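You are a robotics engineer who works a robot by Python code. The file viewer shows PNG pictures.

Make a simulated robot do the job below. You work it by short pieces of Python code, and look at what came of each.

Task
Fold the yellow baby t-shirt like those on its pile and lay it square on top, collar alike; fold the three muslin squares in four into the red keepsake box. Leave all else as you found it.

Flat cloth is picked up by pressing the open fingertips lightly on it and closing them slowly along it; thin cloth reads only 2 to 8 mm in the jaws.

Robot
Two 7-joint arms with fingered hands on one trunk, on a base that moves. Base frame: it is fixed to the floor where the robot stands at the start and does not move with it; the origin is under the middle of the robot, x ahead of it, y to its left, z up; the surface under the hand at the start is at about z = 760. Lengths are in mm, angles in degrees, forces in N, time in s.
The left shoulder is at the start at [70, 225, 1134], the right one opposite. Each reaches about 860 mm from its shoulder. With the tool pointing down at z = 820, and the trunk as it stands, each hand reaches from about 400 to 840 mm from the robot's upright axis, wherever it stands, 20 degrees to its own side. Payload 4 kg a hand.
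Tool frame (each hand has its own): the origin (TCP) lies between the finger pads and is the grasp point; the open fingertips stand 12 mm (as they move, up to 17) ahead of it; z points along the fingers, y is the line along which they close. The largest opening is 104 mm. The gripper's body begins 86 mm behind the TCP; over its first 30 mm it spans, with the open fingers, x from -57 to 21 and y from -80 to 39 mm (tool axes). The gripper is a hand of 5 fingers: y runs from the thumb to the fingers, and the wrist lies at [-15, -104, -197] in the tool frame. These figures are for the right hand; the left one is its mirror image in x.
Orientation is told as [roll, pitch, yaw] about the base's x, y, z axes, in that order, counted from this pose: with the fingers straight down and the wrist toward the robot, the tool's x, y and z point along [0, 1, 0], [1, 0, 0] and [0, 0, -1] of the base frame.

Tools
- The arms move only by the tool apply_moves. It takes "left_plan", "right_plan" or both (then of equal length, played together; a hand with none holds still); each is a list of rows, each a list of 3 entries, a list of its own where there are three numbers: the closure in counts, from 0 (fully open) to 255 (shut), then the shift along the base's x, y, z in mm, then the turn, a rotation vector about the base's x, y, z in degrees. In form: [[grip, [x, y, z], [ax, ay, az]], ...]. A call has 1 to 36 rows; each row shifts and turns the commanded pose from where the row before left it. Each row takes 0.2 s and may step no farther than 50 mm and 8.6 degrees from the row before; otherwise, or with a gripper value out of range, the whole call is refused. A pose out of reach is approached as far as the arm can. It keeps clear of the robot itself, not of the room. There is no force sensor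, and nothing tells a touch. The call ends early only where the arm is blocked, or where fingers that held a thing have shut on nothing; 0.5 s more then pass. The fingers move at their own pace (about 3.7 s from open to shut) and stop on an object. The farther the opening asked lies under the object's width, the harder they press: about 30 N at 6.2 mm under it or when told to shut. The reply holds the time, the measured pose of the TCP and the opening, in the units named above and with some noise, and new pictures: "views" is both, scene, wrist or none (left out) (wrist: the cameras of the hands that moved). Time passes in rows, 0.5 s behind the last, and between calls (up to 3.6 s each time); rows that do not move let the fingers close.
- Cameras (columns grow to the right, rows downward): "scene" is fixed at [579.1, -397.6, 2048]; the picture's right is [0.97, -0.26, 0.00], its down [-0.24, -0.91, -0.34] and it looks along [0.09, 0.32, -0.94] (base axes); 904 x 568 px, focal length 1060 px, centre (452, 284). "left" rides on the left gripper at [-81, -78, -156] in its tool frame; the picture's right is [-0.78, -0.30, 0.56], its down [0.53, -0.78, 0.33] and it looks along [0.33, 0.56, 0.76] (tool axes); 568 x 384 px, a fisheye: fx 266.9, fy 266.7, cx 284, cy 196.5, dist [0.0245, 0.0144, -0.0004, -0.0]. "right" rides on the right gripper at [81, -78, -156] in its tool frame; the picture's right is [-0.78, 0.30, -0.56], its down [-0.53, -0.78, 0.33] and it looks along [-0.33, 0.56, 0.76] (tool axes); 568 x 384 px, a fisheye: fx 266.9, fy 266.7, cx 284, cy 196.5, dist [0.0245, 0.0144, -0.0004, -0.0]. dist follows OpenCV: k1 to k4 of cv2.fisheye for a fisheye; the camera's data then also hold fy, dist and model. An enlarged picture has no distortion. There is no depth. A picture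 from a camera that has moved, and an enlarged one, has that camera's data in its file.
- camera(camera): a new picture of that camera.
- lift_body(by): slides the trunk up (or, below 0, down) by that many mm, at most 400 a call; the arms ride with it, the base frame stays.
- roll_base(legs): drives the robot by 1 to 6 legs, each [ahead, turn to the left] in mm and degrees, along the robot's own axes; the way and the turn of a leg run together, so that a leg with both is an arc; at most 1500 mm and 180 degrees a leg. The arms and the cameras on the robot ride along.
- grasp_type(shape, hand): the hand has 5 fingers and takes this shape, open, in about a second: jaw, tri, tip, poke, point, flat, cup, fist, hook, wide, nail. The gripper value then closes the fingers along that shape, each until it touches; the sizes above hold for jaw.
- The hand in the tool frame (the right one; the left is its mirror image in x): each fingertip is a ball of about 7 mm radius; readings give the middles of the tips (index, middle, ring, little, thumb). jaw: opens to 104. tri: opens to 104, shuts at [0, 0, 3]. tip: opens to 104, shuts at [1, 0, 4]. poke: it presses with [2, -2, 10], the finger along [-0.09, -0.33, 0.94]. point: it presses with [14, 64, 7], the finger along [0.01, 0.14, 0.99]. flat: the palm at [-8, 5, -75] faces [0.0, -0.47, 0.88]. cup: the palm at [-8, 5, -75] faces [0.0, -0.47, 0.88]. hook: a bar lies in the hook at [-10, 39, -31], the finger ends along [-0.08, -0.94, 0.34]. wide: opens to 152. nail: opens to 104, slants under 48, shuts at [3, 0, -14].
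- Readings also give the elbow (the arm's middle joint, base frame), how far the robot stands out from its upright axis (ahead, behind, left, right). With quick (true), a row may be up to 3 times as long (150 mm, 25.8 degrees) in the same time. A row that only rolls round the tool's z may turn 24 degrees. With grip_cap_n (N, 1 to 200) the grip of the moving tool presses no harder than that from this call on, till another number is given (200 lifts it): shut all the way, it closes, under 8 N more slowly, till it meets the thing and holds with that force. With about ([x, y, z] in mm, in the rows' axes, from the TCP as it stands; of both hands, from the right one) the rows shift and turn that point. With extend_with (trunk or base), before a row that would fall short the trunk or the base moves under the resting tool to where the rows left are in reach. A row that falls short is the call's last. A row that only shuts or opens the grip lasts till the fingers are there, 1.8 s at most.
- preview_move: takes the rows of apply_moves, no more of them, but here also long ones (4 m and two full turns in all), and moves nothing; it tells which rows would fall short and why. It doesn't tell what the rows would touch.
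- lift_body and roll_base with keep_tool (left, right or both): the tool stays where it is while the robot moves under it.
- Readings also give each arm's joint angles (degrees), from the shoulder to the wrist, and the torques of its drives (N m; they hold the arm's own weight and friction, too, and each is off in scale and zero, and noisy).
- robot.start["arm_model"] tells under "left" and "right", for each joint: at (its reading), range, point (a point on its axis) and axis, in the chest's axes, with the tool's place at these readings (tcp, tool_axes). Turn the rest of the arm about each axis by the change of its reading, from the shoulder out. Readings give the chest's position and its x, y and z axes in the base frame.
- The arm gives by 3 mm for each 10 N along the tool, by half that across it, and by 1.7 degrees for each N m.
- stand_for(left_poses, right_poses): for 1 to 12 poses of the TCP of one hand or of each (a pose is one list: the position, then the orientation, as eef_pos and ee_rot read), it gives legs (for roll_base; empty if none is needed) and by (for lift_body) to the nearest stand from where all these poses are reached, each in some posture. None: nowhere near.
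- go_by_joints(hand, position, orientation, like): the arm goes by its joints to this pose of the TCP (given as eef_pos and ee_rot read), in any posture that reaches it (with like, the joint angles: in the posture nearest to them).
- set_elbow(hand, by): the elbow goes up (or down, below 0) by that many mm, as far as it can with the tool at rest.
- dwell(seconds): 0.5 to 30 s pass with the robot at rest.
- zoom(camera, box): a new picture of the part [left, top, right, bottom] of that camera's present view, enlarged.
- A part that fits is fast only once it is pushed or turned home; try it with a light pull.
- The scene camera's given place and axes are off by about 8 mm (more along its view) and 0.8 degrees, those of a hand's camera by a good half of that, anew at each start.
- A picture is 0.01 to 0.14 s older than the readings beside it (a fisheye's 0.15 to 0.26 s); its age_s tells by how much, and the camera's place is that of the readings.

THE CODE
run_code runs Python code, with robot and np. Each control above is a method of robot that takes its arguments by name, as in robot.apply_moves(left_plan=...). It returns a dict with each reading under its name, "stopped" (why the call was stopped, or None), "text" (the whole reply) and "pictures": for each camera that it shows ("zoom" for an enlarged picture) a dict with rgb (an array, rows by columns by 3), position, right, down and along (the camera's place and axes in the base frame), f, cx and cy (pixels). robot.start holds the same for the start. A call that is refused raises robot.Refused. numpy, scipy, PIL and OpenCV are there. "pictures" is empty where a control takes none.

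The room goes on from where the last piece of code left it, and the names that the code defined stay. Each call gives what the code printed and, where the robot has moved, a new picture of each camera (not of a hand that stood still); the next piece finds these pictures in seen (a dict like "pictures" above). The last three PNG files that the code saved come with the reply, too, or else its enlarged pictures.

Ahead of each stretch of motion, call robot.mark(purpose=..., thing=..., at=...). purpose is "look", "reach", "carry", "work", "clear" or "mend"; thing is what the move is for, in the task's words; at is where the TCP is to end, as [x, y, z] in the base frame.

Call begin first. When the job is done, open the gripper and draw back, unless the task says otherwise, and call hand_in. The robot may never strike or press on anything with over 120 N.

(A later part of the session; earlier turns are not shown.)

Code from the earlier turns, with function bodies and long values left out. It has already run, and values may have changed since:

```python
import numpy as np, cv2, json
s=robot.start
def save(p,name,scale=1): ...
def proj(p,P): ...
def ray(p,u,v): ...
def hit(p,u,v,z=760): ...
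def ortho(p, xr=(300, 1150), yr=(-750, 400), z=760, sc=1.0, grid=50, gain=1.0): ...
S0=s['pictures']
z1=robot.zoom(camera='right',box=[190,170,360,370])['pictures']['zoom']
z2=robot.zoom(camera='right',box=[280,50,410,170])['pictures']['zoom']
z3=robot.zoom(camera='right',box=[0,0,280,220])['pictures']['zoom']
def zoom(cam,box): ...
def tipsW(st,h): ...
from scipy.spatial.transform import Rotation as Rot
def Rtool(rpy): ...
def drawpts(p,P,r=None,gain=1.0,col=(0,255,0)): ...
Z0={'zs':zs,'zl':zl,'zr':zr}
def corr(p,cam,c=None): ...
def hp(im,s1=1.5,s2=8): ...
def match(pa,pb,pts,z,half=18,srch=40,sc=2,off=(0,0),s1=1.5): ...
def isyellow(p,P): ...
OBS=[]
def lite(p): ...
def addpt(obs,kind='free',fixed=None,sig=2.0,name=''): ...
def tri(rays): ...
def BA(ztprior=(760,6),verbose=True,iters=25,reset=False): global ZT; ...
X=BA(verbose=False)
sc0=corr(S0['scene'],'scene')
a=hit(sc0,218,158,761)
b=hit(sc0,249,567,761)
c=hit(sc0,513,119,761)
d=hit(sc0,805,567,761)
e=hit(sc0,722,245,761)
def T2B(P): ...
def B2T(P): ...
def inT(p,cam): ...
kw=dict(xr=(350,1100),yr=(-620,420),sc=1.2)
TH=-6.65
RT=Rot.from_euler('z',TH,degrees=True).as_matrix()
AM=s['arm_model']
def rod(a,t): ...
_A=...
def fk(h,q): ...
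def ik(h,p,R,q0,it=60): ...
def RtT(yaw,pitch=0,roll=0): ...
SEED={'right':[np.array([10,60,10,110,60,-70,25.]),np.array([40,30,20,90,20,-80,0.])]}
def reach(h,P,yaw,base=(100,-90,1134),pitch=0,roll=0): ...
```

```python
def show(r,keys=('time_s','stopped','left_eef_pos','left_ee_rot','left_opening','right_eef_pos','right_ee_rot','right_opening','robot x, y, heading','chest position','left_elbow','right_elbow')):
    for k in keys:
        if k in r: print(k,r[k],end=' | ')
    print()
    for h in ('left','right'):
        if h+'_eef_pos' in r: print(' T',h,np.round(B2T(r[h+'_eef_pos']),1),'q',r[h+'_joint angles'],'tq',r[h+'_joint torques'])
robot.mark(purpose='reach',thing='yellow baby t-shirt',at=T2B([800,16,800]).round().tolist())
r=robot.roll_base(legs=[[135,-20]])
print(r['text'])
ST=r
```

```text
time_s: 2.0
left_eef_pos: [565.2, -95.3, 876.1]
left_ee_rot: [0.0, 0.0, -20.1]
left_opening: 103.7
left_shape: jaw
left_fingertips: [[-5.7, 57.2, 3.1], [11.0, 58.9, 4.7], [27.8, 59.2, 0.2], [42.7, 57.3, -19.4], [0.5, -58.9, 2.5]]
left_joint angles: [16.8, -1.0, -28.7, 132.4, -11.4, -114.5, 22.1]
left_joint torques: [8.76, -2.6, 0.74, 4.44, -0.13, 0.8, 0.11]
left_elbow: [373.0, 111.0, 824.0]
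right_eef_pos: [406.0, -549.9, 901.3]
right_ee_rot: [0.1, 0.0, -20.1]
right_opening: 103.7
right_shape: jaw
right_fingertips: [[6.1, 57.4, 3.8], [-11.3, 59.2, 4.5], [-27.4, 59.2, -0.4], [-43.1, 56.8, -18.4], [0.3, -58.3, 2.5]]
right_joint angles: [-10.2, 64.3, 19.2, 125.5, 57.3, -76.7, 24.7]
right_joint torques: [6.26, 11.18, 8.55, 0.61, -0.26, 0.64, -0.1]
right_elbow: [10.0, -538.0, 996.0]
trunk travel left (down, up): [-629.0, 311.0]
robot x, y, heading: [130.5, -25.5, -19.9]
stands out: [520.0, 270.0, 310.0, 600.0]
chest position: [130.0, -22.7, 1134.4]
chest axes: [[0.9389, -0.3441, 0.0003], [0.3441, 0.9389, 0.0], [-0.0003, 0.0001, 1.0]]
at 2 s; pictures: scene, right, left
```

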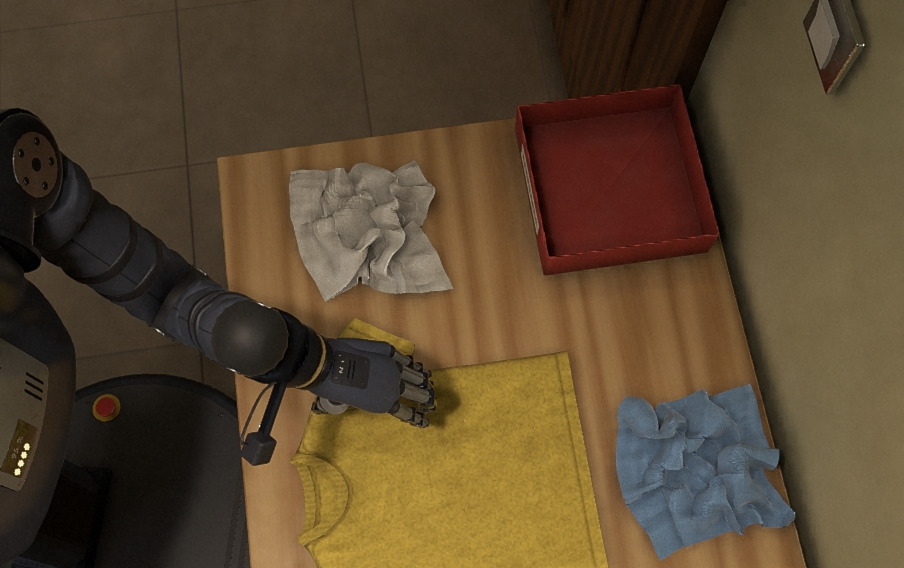

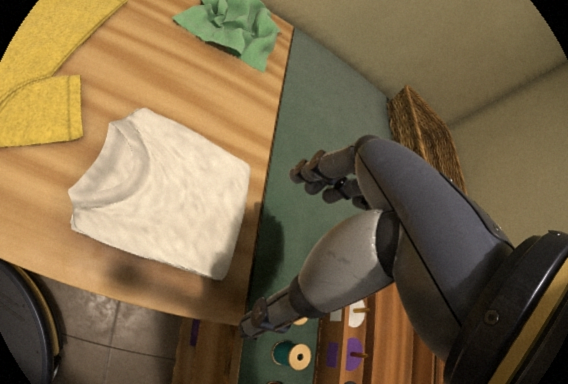

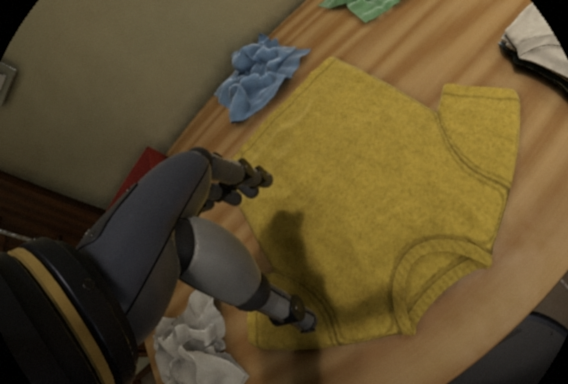

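```python
Z1={}
Z1['l1']=zoom('left',[230,40,540,360])
Z1['lp']=zoom('left',[480,0,568,100])
Z1['rp']=zoom('right',[60,90,270,300])
Z1['r1']=zoom('right',[0,0,140,160])
Z1['rg']=zoom('right',[160,0,310,100])
Z1['sh']=zoom('scene',[300,320,460,440])
# add shirt matches from the new views
Xs=BA(verbose=False)
base=corr(Z0['s1'],'scene'); baseR=corr(z3,'right')
n=0
for j,o in enumerate(OBS):
    if o['kind']!='shirt': continue
    P=Xs[j]
    for key,cam in (('l1','left'),('r1','right')):
        pc=corr(Z1[key],cam); uv=proj(pc,P)
        if not(15<uv[0]<pc['rgb'].shape[1]-15 and 15<uv[1]<pc['rgb'].shape[0]-15): continue
        m=match(base,pc,[P[:2]],P[2],srch=8)[0]
        if m is not None and m[2]>0.65:
            print(key,np.round(P,1),np.round([m[0]-P[0],m[1]-P[1],m[2]],2))
            o['obs'].append((cam,lite(Z1[key]),proj(pc,[m[0],m[1],P[2]]),0.7)); n+=1
print(n); X=BA()
save(Z1['lp'],'a.png',1.5);save(Z1['rp'],'b.png',1.5);save(Z1['rg'],'c.png',1.3)
```

```text
l1 [ 534.8 -181.7  769.5] [0.13 0.26 0.88]
l1 [ 535.7 -142.3  768.1] [0.27 0.2  0.89]
l1 [ 534.8 -104.6  768.8] [0.21 0.44 0.84]
l1 [ 573.  -220.2  770.3] [0.29 0.09 0.89]
l1 [ 574.  -181.1  768.7] [0.38 0.17 0.86]
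l1 [ 573.1 -143.2  769.3] [0.26 0.3  0.85]
l1 [ 573.2 -104.7  768.9] [0.24 0.32 0.88]
l1 [ 610.2 -220.6  771.5] [0.39 0.1  0.92]
r1 [ 610.2 -220.6  771.5] [0.73 0.83 0.89]
l1 [ 610.7 -182.   770.5] [0.43 0.16 0.87]
l1 [ 611.4 -143.3  769.5] [0.35 0.1  0.87]
l1 [ 650.7 -219.6  769.1] [ 0.53 -0.04  0.83]
r1 [ 650.7 -219.6  769.1] [0.69 0.63 0.72]
l1 [ 650.9 -181.1  768.6] [0.42 0.14 0.87]
l1 [ 650.3 -142.8  768.8] [0.56 0.1  0.85]
l1 [ 692.4 -257.5  766.8] [ 0.51 -0.11  0.89]
r1 [ 692.4 -257.5  766.8] [0.86 0.69 0.91]
l1 [ 689.3 -181.1  768.8] [0.38 0.03 0.86]
r1 [ 689.3 -181.1  768.8] [0.51 0.5  0.82]
l1 [ 730.6 -257.6  767.3] [ 0.69 -0.2   0.83]
r1 [ 730.6 -257.6  767.3] [0.97 0.63 0.86]
l1 [ 768.7 -257.5  767.5] [ 0.84 -0.16  0.82]
r1 [ 768.7 -257.5  767.5] [1.1  0.55 0.78]
l1 [ 768.  -218.9  767.7] [ 0.74 -0.09  0.81]
r1 [ 768.  -218.9  767.7] [0.97 0.61 0.82]
25
{'scene': [-3.54, -5.7, 8.78, 0.79, 0.13, 0.08], 'left': [3.91, -1.13, -4.41, -0.35, 0.29, -0.04], 'right': [-0.81, 2.19, 8.73, -0.17, 0.34, -0.44]} ZT 761.9 +- 1.9 rms 0.2790289073944181 4
sd [4.87 4.79 2.47 0.22 0.22 0.11 0.94 0.93 1.37 0.16 0.18 0.07 0.86 0.93
 1.4  0.15 0.12 0.12]
table NL [446.6 328.2 761.7] [[0.4, 0.5], [-1.3, 0.7]]
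box NR [822.3  50.9 761.7] [[1.0, 1.1], [-1.1, -0.3]]
box FR [1039.7   26.1  762.2] [[0.1, -0.2], [-0.3, 0.5]]
box FR top [1038.4   28.3  821.9] [[-0.5, -0.6], [0.8, 0.2]]
white FR [703.8  63.  765.7] [[-0.4, -0.4], [0.4, 0.3], [-0.1, -0.2]]
white NR [541.6  90.5 760.8] [[0.0, 0.0], [-0.0, 0.0]]
at 2 s; pictures: a.png, b.png, c.png
```

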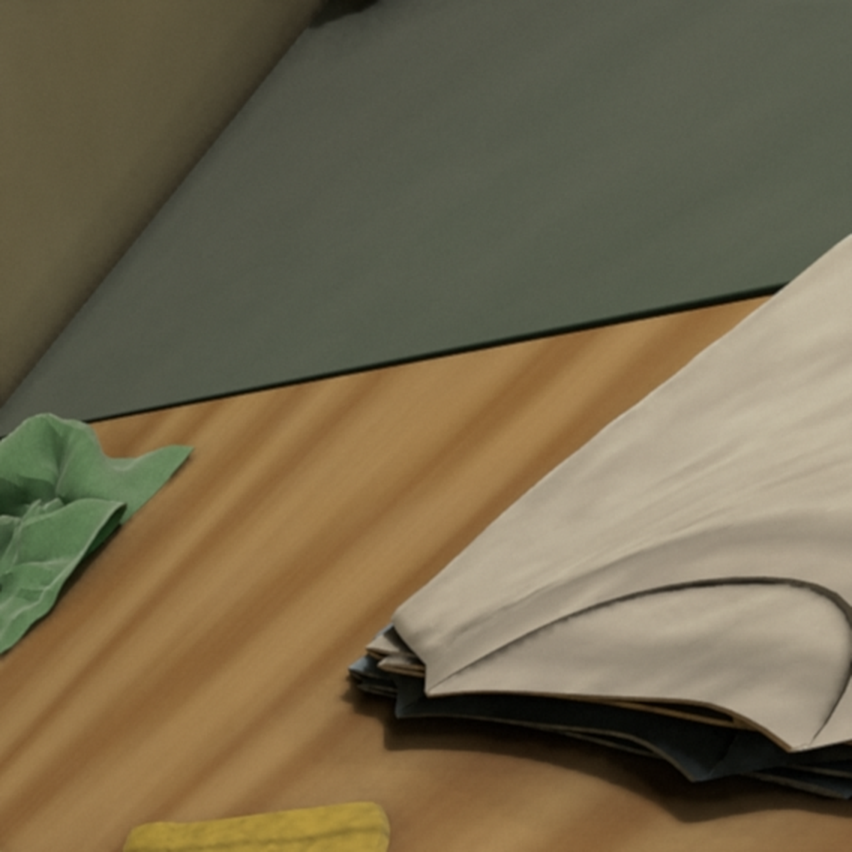

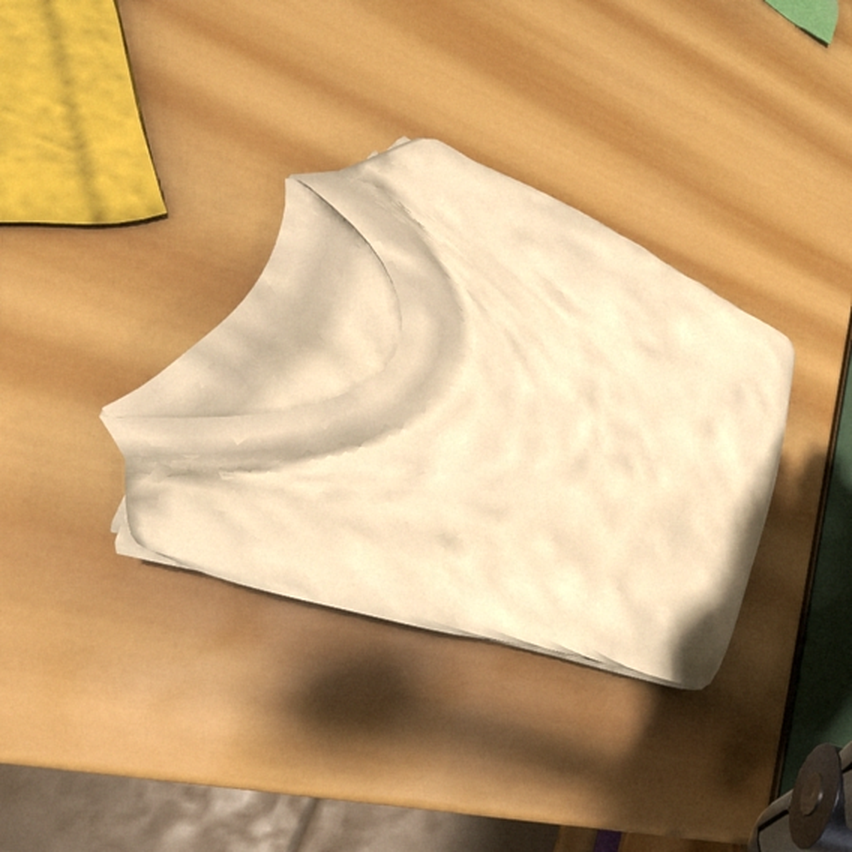

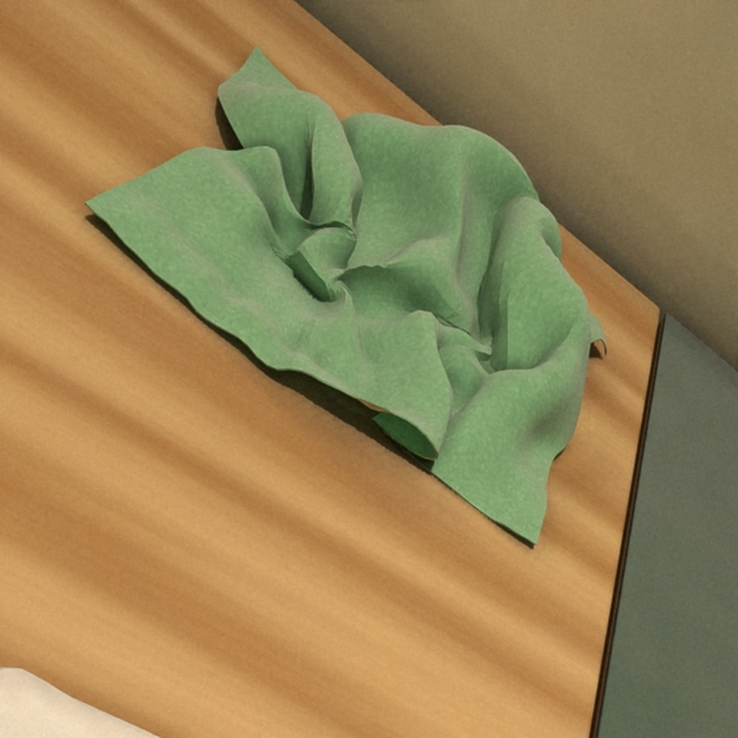

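```python
def triT(*obs):
    rays=[(inT(p,c)['position'],ray(inT(p,c),*uv)) for c,p,uv in obs]
    P=tri(rays); err=[np.linalg.norm(np.cross(P-o,w)) for o,w in rays]
    return np.round(P,1),np.round(err,1)
A=np.array
print('collar far',triT(('right',Z1['rp'],A([288,178])/1.5),('right',Z0['p1'],A([430,122])/1.5),('left',Z1['lp'],A([427,694])/1.5)))
print('collar near',triT(('right',Z1['rp'],A([100,413])/1.5),('right',Z0['p1'],A([150,503])/1.5),('left',Z1['lp'],A([797,750])/1.5)))
print('near right',triT(('right',Z1['rp'],A([703,688])/1.5),('right',Z0['p2'],A([529,612])/1.5)))
print('near left',triT(('right',Z1['rp'],A([116,552])/1.5),('right',Z0['p1'],A([104,760])/1.5)))
print('neck front',triT(('right',Z1['rp'],A([378,378])/1.5),('right',Z0['p1'],A([515,495])/1.5)))
print('green NL',triT(('right',Z1['rg'],A([85,203])/1.3),('right',z2,A([81,273]))))
print('green FL',triT(('right',Z1['rg'],A([257,47])/1.3),('right',z2,A([195,162]))))
print('green NR',triT(('right',Z1['rg'],A([535,543])/1.3),('left',Z1['lp'],A([191,447])/1.5)))
m=match(inT(z1,'right'),inT(Z1['rp'],'right'),[(530,-385),(490,-375)],790,half=18,srch=15,s1=2.5);print(m)
save(ortho(inT(Z1['rp'],'right'),z=792,xr=(400,680),yr=(-570,-280),sc=3,grid=25),'c.png')
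save(ortho(inT(Z1['l1'],'left'),z=768,xr=(420,900),yr=(-350,170),sc=2,gain=1.3),'b.png')
```

```text
collar far (array([ 569.9, -337.9,  789.2]), array([0.3, 0.2, 0.3]))
collar near (array([ 484.2, -332.4,  792.5]), array([0.1, 0.6, 0.5]))
near right (array([ 449.4, -501.3,  793.4]), array([0., 0.]))
near left (array([ 453.3, -348.4,  787.4]), array([0.2, 0.2]))
neck front (array([ 516.8, -382.1,  796.5]), array([2., 2.]))
green NL (array([ 818.5, -315. ,  769. ]), array([0.2, 0.2]))
green FL (array([ 982.5, -331.2,  766.3]), array([0.6, 0.6]))
green NR (array([ 804.9, -503.5,  766.3]), array([0.5, 0.5]))
[(np.float32(530.89954), np.float32(-381.61807), 0.5150398015975952), (np.float32(489.42902), np.float32(-371.6925), 0.9235912561416626)]
at 2 s; pictures: c.png, b.png
```

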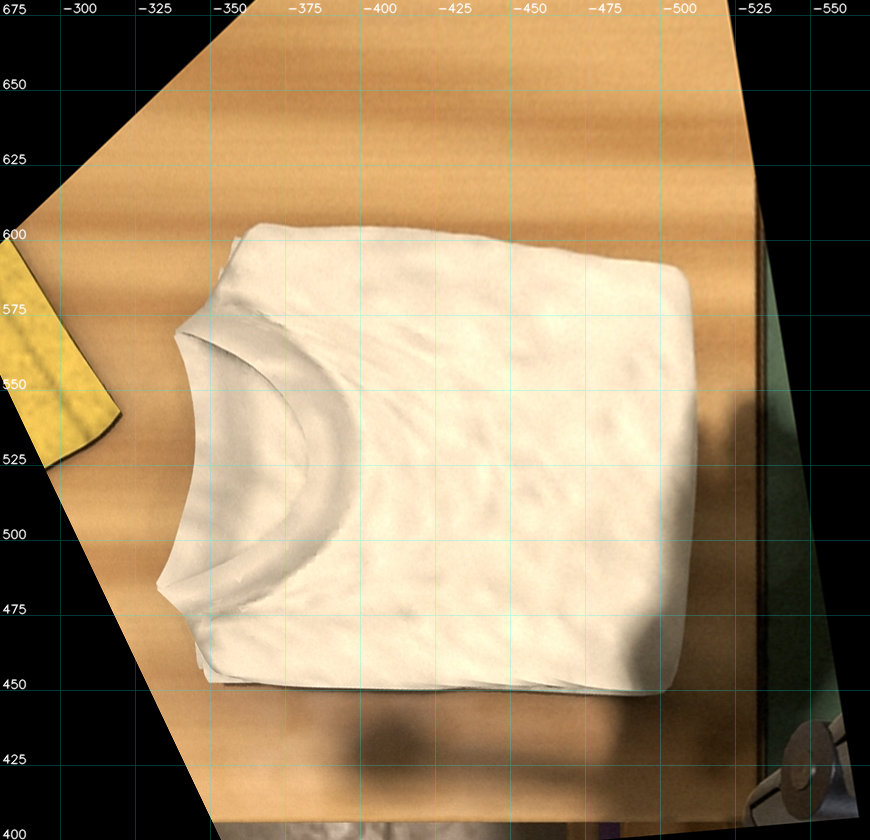

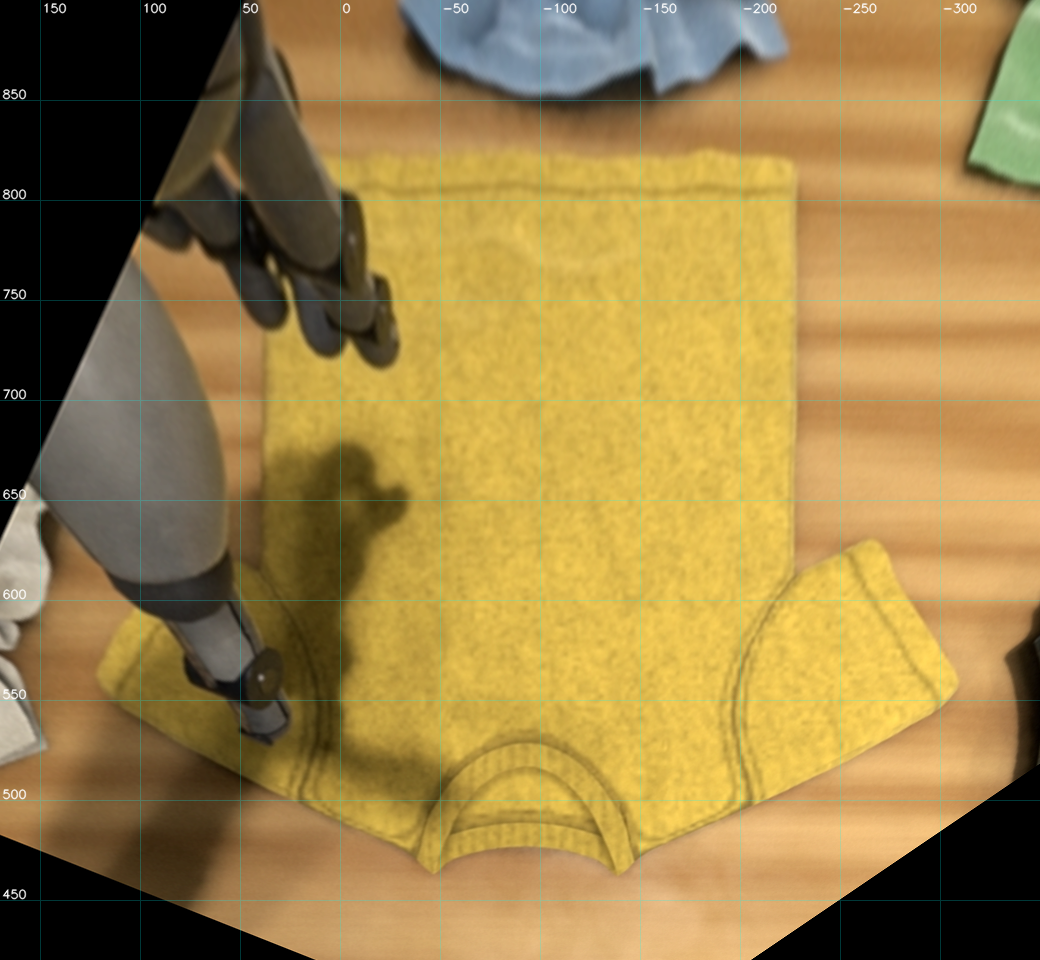

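```python
from scipy.interpolate import PchipInterpolator, CubicSpline
import time
RZT=Rot.from_euler('z',TH,degrees=True)
CMD={}
def sync(r,hands=('left','right')):
    for h in hands:
        g=CMD[h]['g'] if h in CMD else 0
        CMD[h]=dict(p=B2T(r[h+'_eef_pos']),R=RZT.inv()*Rot.from_euler('xyz',r[h+'_ee_rot'],degrees=True),g=g)
sync(ST)
def G(w): return int(np.clip(round(255*(1-w/104.)),0,255))
def ROT(yaw=0,pitch=0,roll=0): return Rot.from_euler('xyz',[roll,pitch,yaw],degrees=True)
def W(p=None,R=None,w=None,n=None):
    if R is not None and not isinstance(R,Rot): R=ROT(*np.atleast_1d(R))
    return dict(p=None if p is None else np.array(p,float),R=R,g=None if w is None else G(w),n=n)
def build(L=None,R=None,speed=42,aspeed=7.5,ease=True):
    H={h:w for h,w in (('left',L),('right',R)) if w is not None}
    K=len(next(iter(H.values()))); P={};Q={};Gs={}
    for h,ws in H.items():
        assert len(ws)==K
        p=[CMD[h]['p']];q=[CMD[h]['R']];g=[CMD[h]['g']]
        for w in ws:
            p.append(p[-1] if w['p'] is None else w['p']); q.append(q[-1] if w['R'] is None else w['R']); g.append(g[-1] if w['g'] is None else w['g'])
        P[h]=np.array(p);Q[h]=q;Gs[h]=g
    d=[]
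    for k in range(K):
        n=[ws[k]['n'] for ws in H.values() if ws[k]['n']]
        need=max(max(np.linalg.norm(P[h][k+1]-P[h][k])/speed,np.degrees((Q[h][k+1]*Q[h][k].inv()).magnitude())/aspeed) for h in H)
        d.append(max(need,max(n) if n else 0,0.3))
    t=np.r_[0,np.cumsum(d)]
    N=int(np.ceil(t[-1]-1e-6))
    while True:
        x=np.arange(N+1)/N
        if ease and N>=4:
            vv=np.ones(N); vv[0]=0.55; vv[-1]=0.5; x=np.r_[0,np.cumsum(vv)]/vv.sum()
        ts=np.clip(x*t[-1],0,t[-1]); out={}; ok=True
        for h in H:
            pp=PchipInterpolator(t,P[h],axis=0)(ts) if K>1 else P[h][0]+np.outer(ts/t[-1],P[h][1]-P[h][0])
            from scipy.spatial.transform import Slerp
            qq=Slerp(t,Rot.concatenate(Q[h]))(ts)
            seg=np.clip(np.searchsorted(t,ts,side='left'),1,K)
            gg=[Gs[h][k] for k in seg]
            rows=[]
            for i in range(1,N+1):
                dp=T2B(pp[i]-pp[i-1]); dr=T2B((qq[i]*qq[i-1].inv()).as_rotvec(degrees=True))
                if np.linalg.norm(dp)>49.5 or np.linalg.norm(dr)>8.5: ok=False
                rows.append([int(gg[i]),[float(a) for a in dp],[float(a) for a in dr]])
            out[h]=dict(rows=rows,p=pp,R=qq,g=gg)
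        if ok: return out
        N+=1
def preview(pl):
    kw={h+'_plan':v['rows'][:36] for h,v in pl.items()}
    print(robot.preview_move(**kw)['text'])
LOG=[]
def play(pl,views='none',quiet=False,**kw):
    global ST
    N=len(next(iter(pl.values()))['rows'])
    for a in range(0,N,36):
        b=min(N,a+36)
        args={h+'_plan':v['rows'][a:b] for h,v in pl.items()}
        if views!='none': args['views']=views
        r=robot.apply_moves(**args,**kw); ST=r; LOG.append({k:v for k,v in r.items() if k!='pictures'})
        for h,v in pl.items(): CMD[h]=dict(p=v['p'][b].copy(),R=v['R'][b],g=v['g'][b])
        if r['stopped']:
            print('STOPPED',r['stopped']); print(r['text']); sync(r,list(pl)); break
    if not quiet: rep(r,list(pl))
    return r
def rep(r,hands=('left','right')):
    for h in hands:
        p=B2T(r[h+'_eef_pos']); Rm=RZT.inv()*Rot.from_euler('xyz',r[h+'_ee_rot'],degrees=True)
        print('t',r['time_s'],h,np.round(p,1),'err',np.round(p-CMD[h]['p'],1),np.round((Rm*CMD[h]['R'].inv()).as_rotvec(degrees=True),1),'open',r[h+'_opening'],'elbowT',np.round(B2T(r[h+'_elbow'])),'chestz',r['chest position'][2])
        print('    q',r[h+'_joint angles'],'tq',r[h+'_joint torques'],'\n    tips',r[h+'_fingertips'])
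def move(L=None,R=None,speed=42,aspeed=7.5,ease=True,views='none',quiet=False,**kw):
    return play(build(L,R,speed,aspeed,ease),views,quiet,**kw)
def mark(purpose,thing,p): robot.mark(purpose=purpose,thing=thing,at=[float(round(a)) for a in T2B(p)])
pl=build(L=[W([740,10,860],0,40),W([789,20,795],0,40,n=3)],R=[W([730,-250,870],0,40),W([789,-210,795],0,40,n=3)])
print(len(pl['left']['rows'])); preview(pl)
```

```text
14
every row is in reach
left fingertips at the last pose, as now bent (base frame): [[843.0, -84.0, 792.0], [846.0, -67.0, 791.0], [849.0, -51.0, 795.0], [848.0, -35.0, 814.0], [728.0, -65.0, 793.0]]
right fingertips at the last pose, as now bent (base frame): [[818.0, -301.0, 792.0], [817.0, -318.0, 791.0], [815.0, -335.0, 795.0], [811.0, -349.0, 814.0], [701.0, -293.0, 793.0]]
at 2 s; pictures: scene
```

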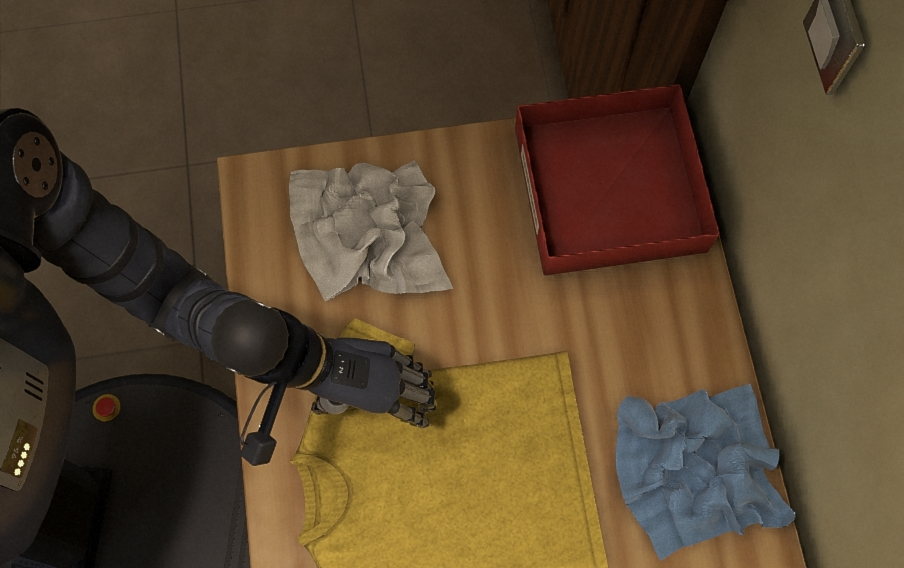

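```python
mark('reach','yellow baby t-shirt',[789,20,779])
r=play(pl)
```

```text
t 5.3 left [789.7  20.  794.5] err [ 0.7 -0.  -0.5] [ 0.   0.2 -0. ] open 39.0 elbowT [458. 213. 877.] chestz 1134.5
    q [34.0, 12.9, -24.4, 89.4, 3.6, -85.6, 35.4] tq [14.74, 0.98, 2.6, 6.46, -0.34, 0.61, 0.19] 
    tips [[-5.3, 26.9, 4.0], [11.3, 27.4, 3.6], [26.6, 27.6, 0.0], [42.1, 29.1, -12.8], [1.0, -27.9, 2.9]]
t 5.3 right [ 789.2 -210.2  794.7] err [ 0.2 -0.2 -0.3] [-0.  -0.1 -0. ] open 40.2 elbowT [ 399. -339.  943.] chestz 1134.5
    q [52.0, 8.6, -46.1, 67.1, 24.7, -68.0, 25.7] tq [19.02, -0.37, 5.55, 3.74, -0.43, 0.63, -0.08] 
    tips [[6.0, 27.2, 4.2], [-10.8, 26.5, 4.1], [-26.4, 27.5, 0.2], [-43.6, 28.8, -12.1], [-0.4, -28.1, 3.4]]
at 5 s; pictures: scene, right, left
```

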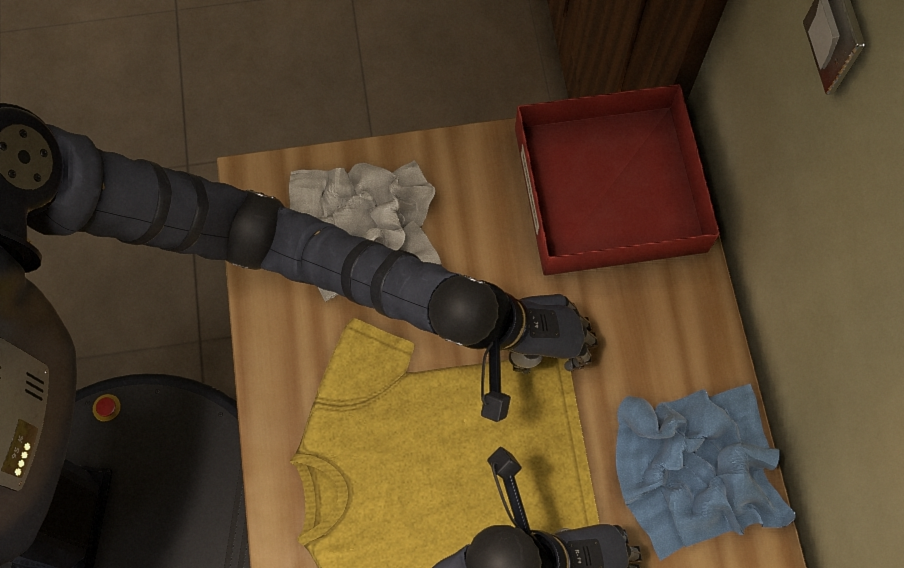

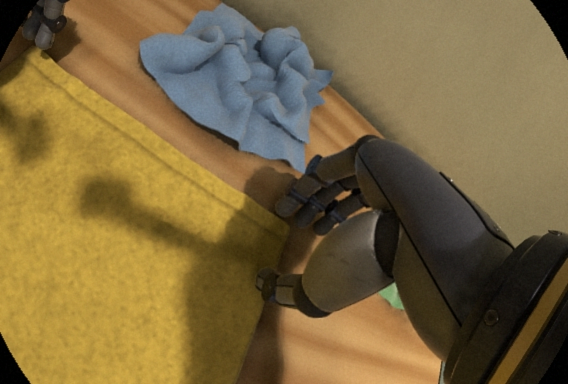

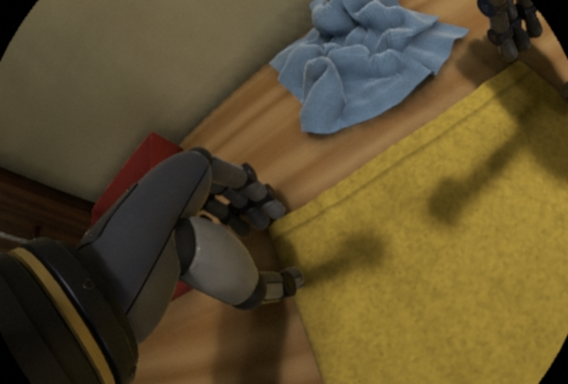

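```python
Z2={}
Z2['l']=zoom('left',[270,120,520,370])
Z2['r']=zoom('right',[50,120,300,370])
Z2['lt']=zoom('left',[460,0,568,108])
Z2['rt']=zoom('right',[0,0,108,108])
base=corr(Z0['s1'],'scene')
n=0
for x in range(640,815,28):
  for y in range(-310,-40,28):
    P=np.array([x,y,767.5]); Pt=B2T(P)
    if not(-212<Pt[1]<22 and Pt[0]<805): continue
    o=[('scene',Z0['s1'],proj(base,P),1.0)]
    for key,cam in (('l','left'),('r','right')):
        pc=corr(Z2[key],cam); uv=proj(pc,P)
        if not(15<uv[0]<pc['rgb'].shape[1]-15 and 15<uv[1]<pc['rgb'].shape[0]-15): continue
        m=match(base,pc,[P[:2]],P[2],half=12,srch=5)[0]
        if m is not None and m[2]>0.6:
            o.append((cam,Z2[key],proj(pc,[m[0],m[1],P[2]]),1.0))
    pc=corr(Z1['l1'],'left'); m=match(base,pc,[P[:2]],P[2],half=12,srch=5)[0]
    if len(o)>1 and m is not None and m[2]>0.65:
        o.append(('left',Z1['l1'],proj(pc,[m[0],m[1],P[2]]),0.7))
    if len(o)>2: addpt(o,'shirt'); n+=1
print(n); X=BA()
print(np.round(B2T(X[-n:]),1))
tl=tipsW(ST,'left'); tr=tipsW(ST,'right')
save(drawpts(corr(Z2['lt'],'left'),tr,7,1.6),'a.png',1.3); save(drawpts(corr(Z2['rt'],'right'),tl,7,1.3),'b.png',1.3)
```

```text
19
{'scene': [-3.53, -4.28, 7.55, 0.88, 0.16, 0.02], 'left': [3.48, -1.29, -3.7, -0.4, 0.29, -0.04], 'right': [-0.9, 2.43, 9.84, -0.08, 0.31, -0.42]} ZT 761.1 +- 1.5 rms 0.25247187161542956 4
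sd [4.62 4.54 1.53 0.2  0.2  0.07 0.78 0.72 0.96 0.08 0.09 0.06 0.75 0.61
 1.01 0.08 0.07 0.05]
table NL [447.1 329.4 760.9] [[0.4, 0.4], [-1.1, 0.6]]
box NR [823.6  51.9 760.9] [[1.1, 1.1], [-1.2, -0.3]]
box FR [1041.5   27.3  761.4] [[0.1, -0.2], [-0.4, 0.6]]
box FR top [1040.    29.3  821.5] [[-0.5, -0.6], [0.8, 0.2]]
white FR [704.9  64.  764.8] [[-0.5, -0.4], [0.4, 0.4], [-0.2, -0.3]]
white NR [542.4  91.3 759.9] [[-0.0, -0.1], [0.1, -0.0]]
[[ 694.1 -174.6  766.8]
 [ 690.8 -146.9  767.5]
 [ 687.5 -119.1  767.9]
 [ 684.4  -91.2  767.6]
 [ 681.2  -63.4  767.7]
 [ 721.9 -171.2  766.4]
 [ 718.7 -143.4  766.3]
 [ 715.3 -115.9  768.5]
 [ 712.2  -88.   767.9]
 [ 708.8  -60.5  769.5]
 [ 746.4 -140.3  767.2]
 [ 742.8 -113.   770.7]
 [ 736.4  -57.4  770.6]
 [ 764.4  -53.6  768. ]
 [ 805.5 -161.5  767. ]
 [ 802.1 -133.8  767.4]
 [ 798.7 -105.8  768. ]
 [ 795.4  -78.4  769.2]
 [ 792.4  -50.2  767.3]]
at 5 s; pictures: a.png, b.png
```

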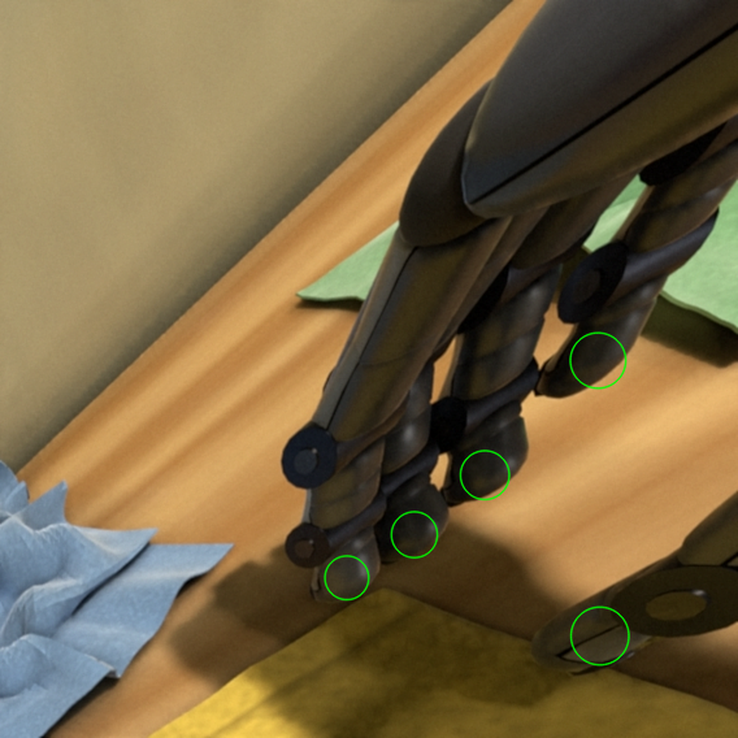

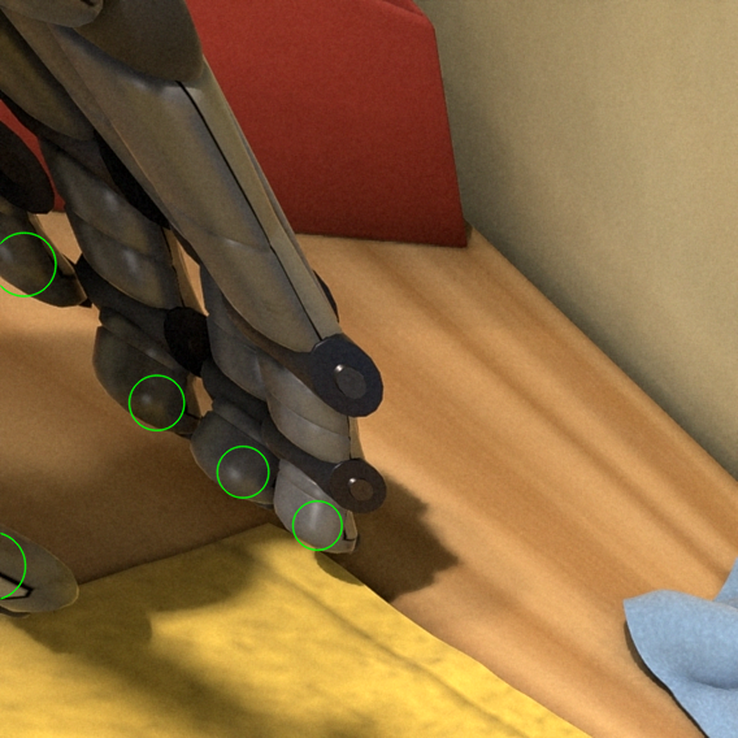

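```python
r=move(L=[W([789,20,779],n=2),W([789,20,773.5],n=2)],R=[W([789,-209,779],n=2),W([789,-209,773.5],n=2)])
def peek(h,box=None,P=None,half=45,name=None,gain=1.3,scale=1.0):
    # enlarged picture around a point (table axes) from camera h
    pc=inT(robot.camera(camera=h)['pictures'][h],h)
    uv=proj(pc,np.array(P,float)); Hh,Ww=pc['rgb'].shape[:2]
    hx=half*(Ww/Hh if h=='scene' else 1)
    u=np.clip(uv[0],hx,Ww-hx); v=np.clip(uv[1],half,Hh-half)
    z=zoom(h,[u-hx,v-half,u+hx,v+half])
    if name: save(np.clip(z['rgb']*float(gain),0,255),name,scale)
    return z
za=peek('left',P=CMD['right']['p'],half=45,name='a.png',gain=1.6,scale=1.2); zb=peek('right',P=CMD['right']['p'],half=75,name='b.png',scale=1.2); zc=peek('left',P=CMD['left']['p'],half=75,name='c.png',gain=1.6,scale=1.2)
```

```text
t 6.3 left [788.7  19.7 774.3] err [-0.3 -0.3  0.8] [ 0.   0.1 -0. ] open 39.1 elbowT [451. 214. 871.] chestz 1134.6
    q [32.4, 12.7, -24.8, 87.9, 2.7, -82.6, 36.0] tq [13.63, 0.97, 2.34, 5.68, -0.2, 0.42, 0.1] 
    tips [[-5.3, 26.9, 4.0], [11.3, 27.4, 3.6], [26.6, 27.6, 0.0], [42.1, 29.1, -12.8], [1.0, -27.9, 2.9]]
t 6.3 right [ 789.8 -209.5  774.2] err [ 0.8 -0.5  0.7] [-0.  -0.2 -0. ] open 40.2 elbowT [ 396. -334.  937.] chestz 1134.6
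    q [50.8, 7.9, -46.5, 64.8, 23.7, -65.1, 25.6] tq [19.0, -1.15, 5.09, 3.15, -0.29, 0.52, -0.08] 
    tips [[6.0, 27.2, 4.2], [-10.8, 26.5, 4.1], [-26.4, 27.5, 0.2], [-43.6, 28.8, -12.1], [-0.4, -28.1, 3.4]]
at 6 s; pictures: scene, right, left, a.png, b.png, c.png
```

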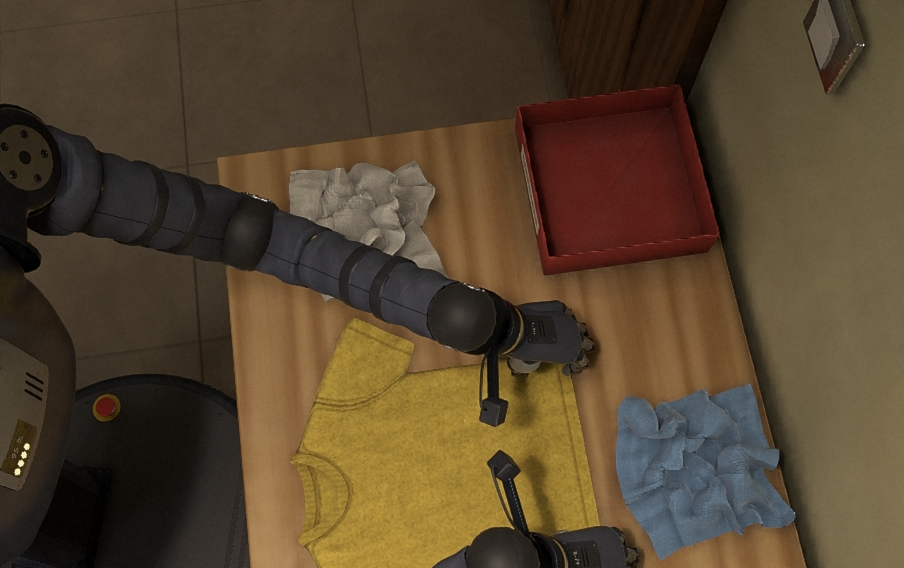

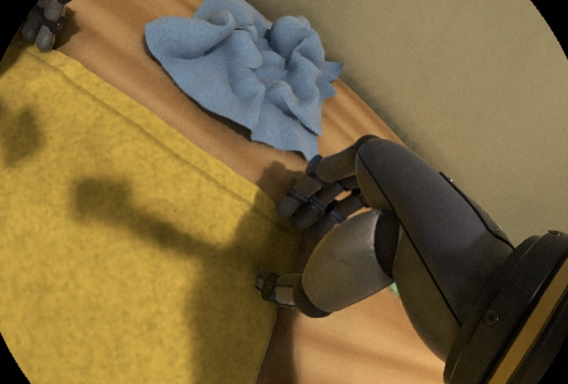

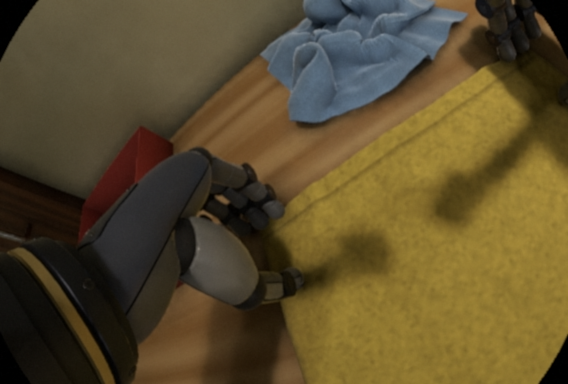

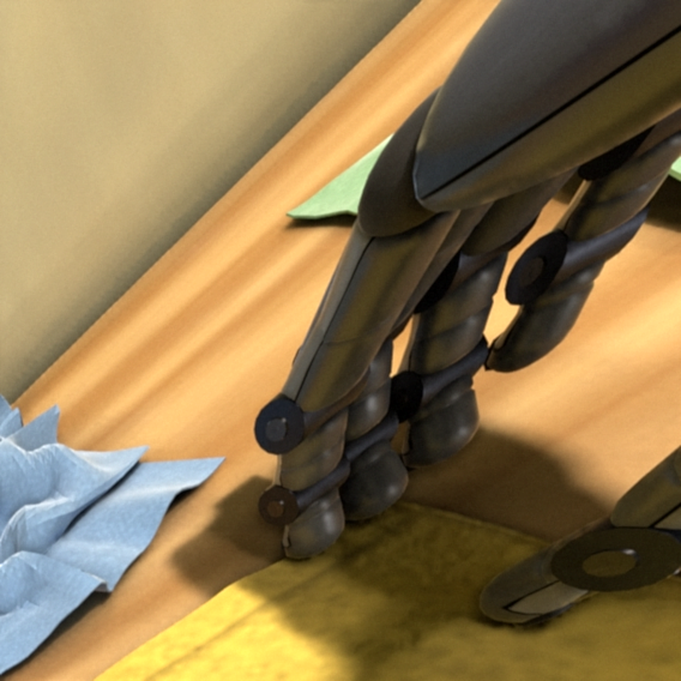

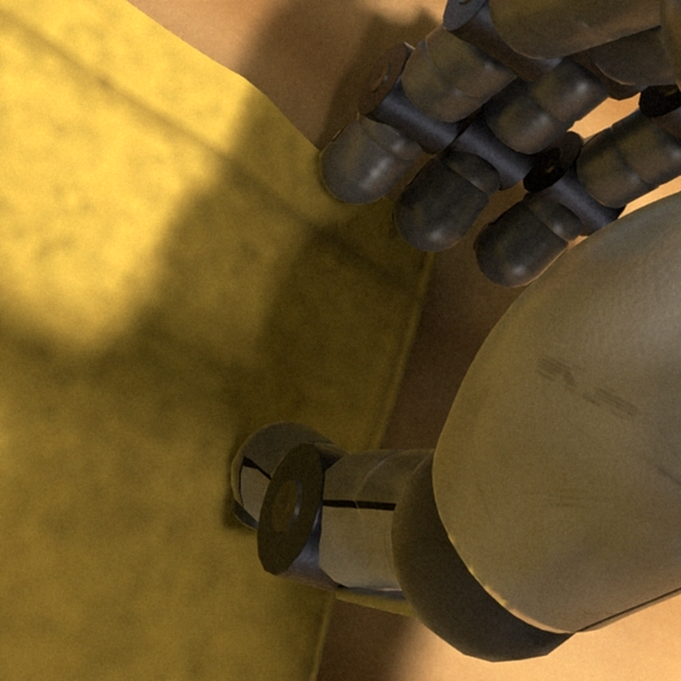

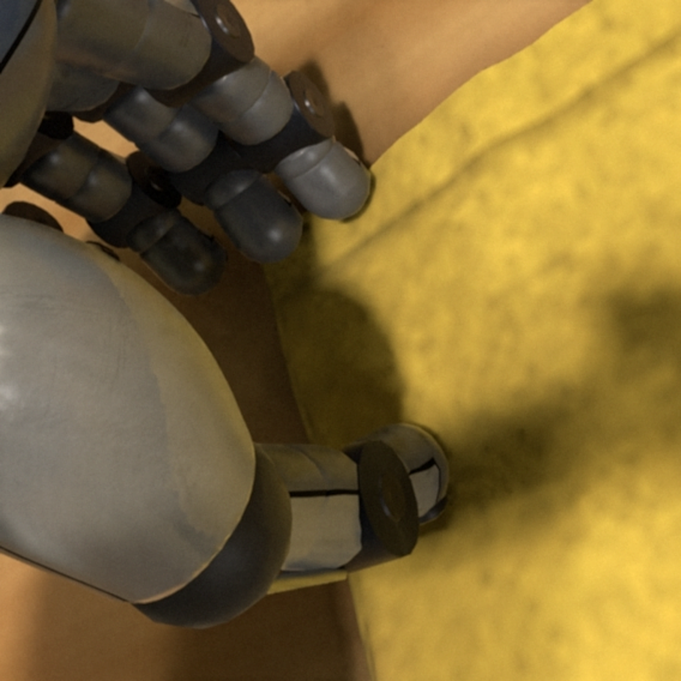

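```python
r=move(L=[W([789,20,772],n=1),W(w=0,n=1)],R=[W([789,-209,772],n=1),W(w=0,n=1)])
za=peek('left',P=CMD['right']['p'],half=45,name='a.png',gain=1.6,scale=1.2); zb=peek('right',P=CMD['right']['p'],half=75,name='b.png',scale=1.2); zc=peek('left',P=CMD['left']['p'],half=75,name='c.png',gain=1.6,scale=1.2)
```

```text
t 9.2 left [788.8  19.1 774.5] err [-0.2 -0.9  2.5] [-0.1  0.  -0. ] open 0.0 elbowT [451. 213. 871.] chestz 1134.5
    q [32.5, 12.7, -24.8, 87.7, 2.7, -82.4, 36.0] tq [12.54, 0.99, 2.39, 4.64, -0.22, 0.19, 0.01] 
    tips [[-6.4, 3.7, 5.2], [12.4, 3.7, 3.9], [27.2, -0.3, 1.3], [43.0, 2.7, -12.0], [1.3, -7.8, 3.8]]
t 9.2 right [ 789.4 -208.6  774.1] err [0.4 0.4 2.1] [ 0.1 -0.2 -0. ] open 0.0 elbowT [ 396. -334.  937.] chestz 1134.5
    q [50.7, 7.9, -46.5, 64.8, 23.7, -65.0, 25.6] tq [17.56, 0.4, 4.8, 2.26, -0.35, 0.27, -0.17] 
    tips [[6.6, 4.0, 5.5], [-10.0, 3.8, 4.8], [-26.7, -0.4, 1.2], [-42.2, 1.3, -11.9], [0.2, -9.0, 3.6]]
at 10 s; pictures: scene, right, left, a.png, b.png, c.png
```

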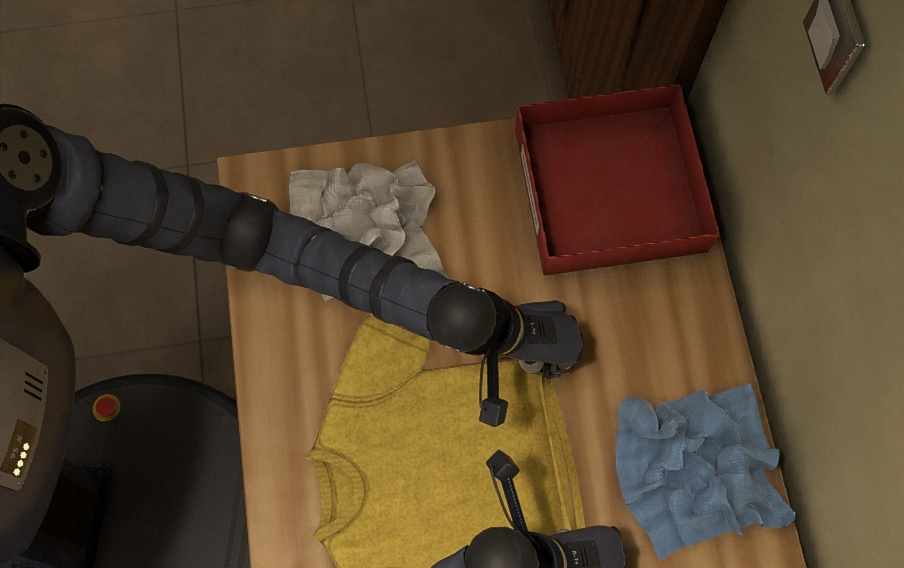

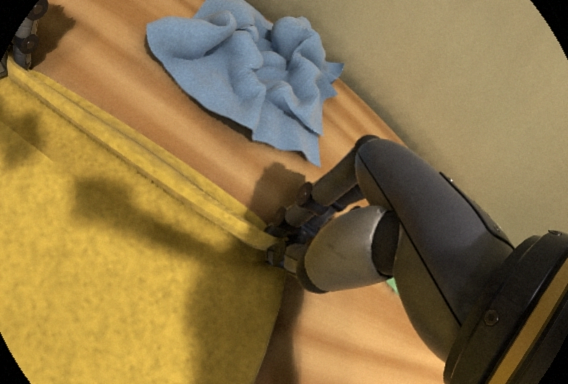

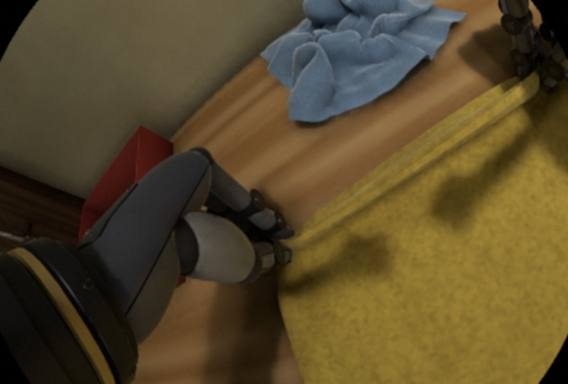

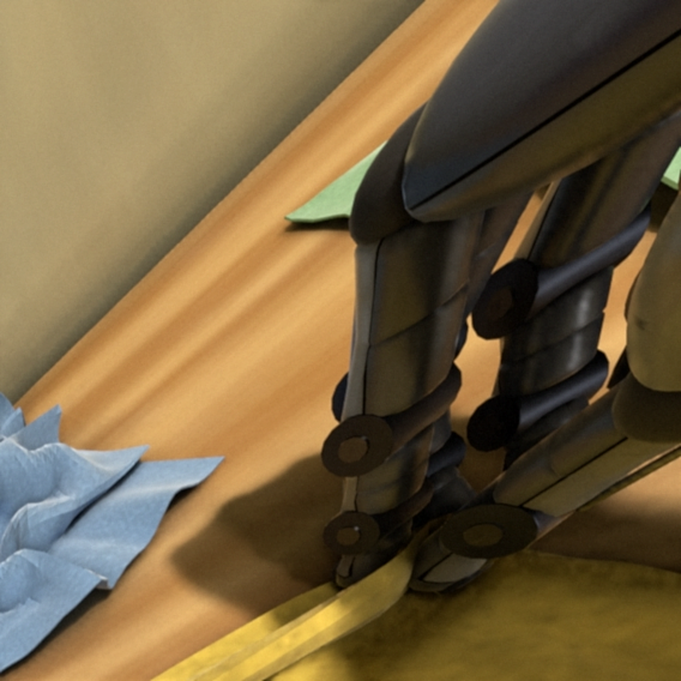

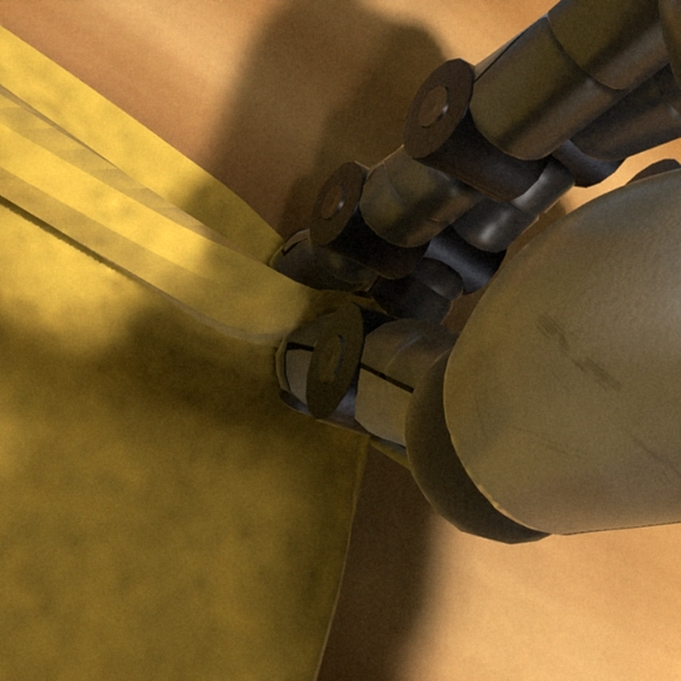

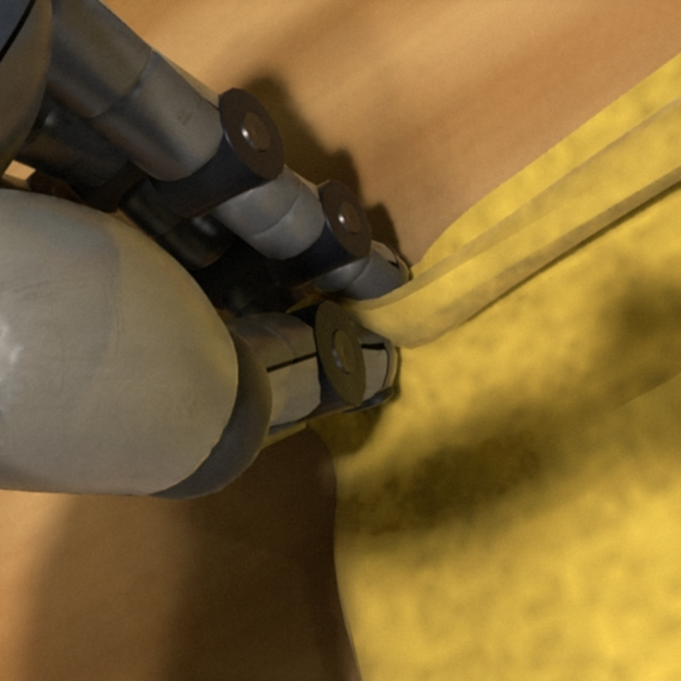

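```python
mark('work','yellow baby t-shirt (turn it over)',[790,21,1125])
r=move(L=[W([789,20,790],n=2),W([786,21,880],n=3)],R=[W([789,-209,790],n=2),W([786,-210,880],n=3)])
za=peek('left',P=CMD['right']['p'],half=45,name='a.png',gain=1.6,scale=1.2); zb=peek('right',P=CMD['right']['p'],half=75,name='b.png',scale=1.2); zc=peek('left',P=CMD['left']['p'],half=75,name='c.png',gain=1.6,scale=1.2)
```

```text
t 11.3 left [786.2  21.  880.4] err [ 0.2 -0.   0.4] [ 0.   0.1 -0. ] open 0.0 elbowT [488. 203. 902.] chestz 1134.3
    q [41.1, 12.3, -22.3, 95.2, 5.8, -98.1, 33.0] tq [16.2, 0.34, 2.8, 5.08, -0.35, 0.64, 0.03] 
    tips [[-6.4, 3.7, 5.2], [12.4, 3.7, 3.9], [27.2, -0.3, 1.3], [43.0, 2.7, -12.0], [2.0, -6.5, 4.1]]
t 11.3 right [ 786.1 -210.   880.6] err [0.1 0.  0.6] [-0.  -0.1 -0. ] open 0.0 elbowT [ 416. -349.  974.] chestz 1134.3
    q [58.2, 9.6, -44.3, 73.6, 28.3, -78.9, 26.3] tq [20.69, -1.0, 6.32, 2.07, -0.43, 0.57, -0.22] 
    tips [[6.6, 4.0, 5.5], [-10.0, 3.8, 4.8], [-26.7, -0.4, 1.2], [-42.2, 1.3, -11.9], [0.5, -7.7, 2.7]]
at 12 s; pictures: scene, right, left, a.png, b.png, c.png
```

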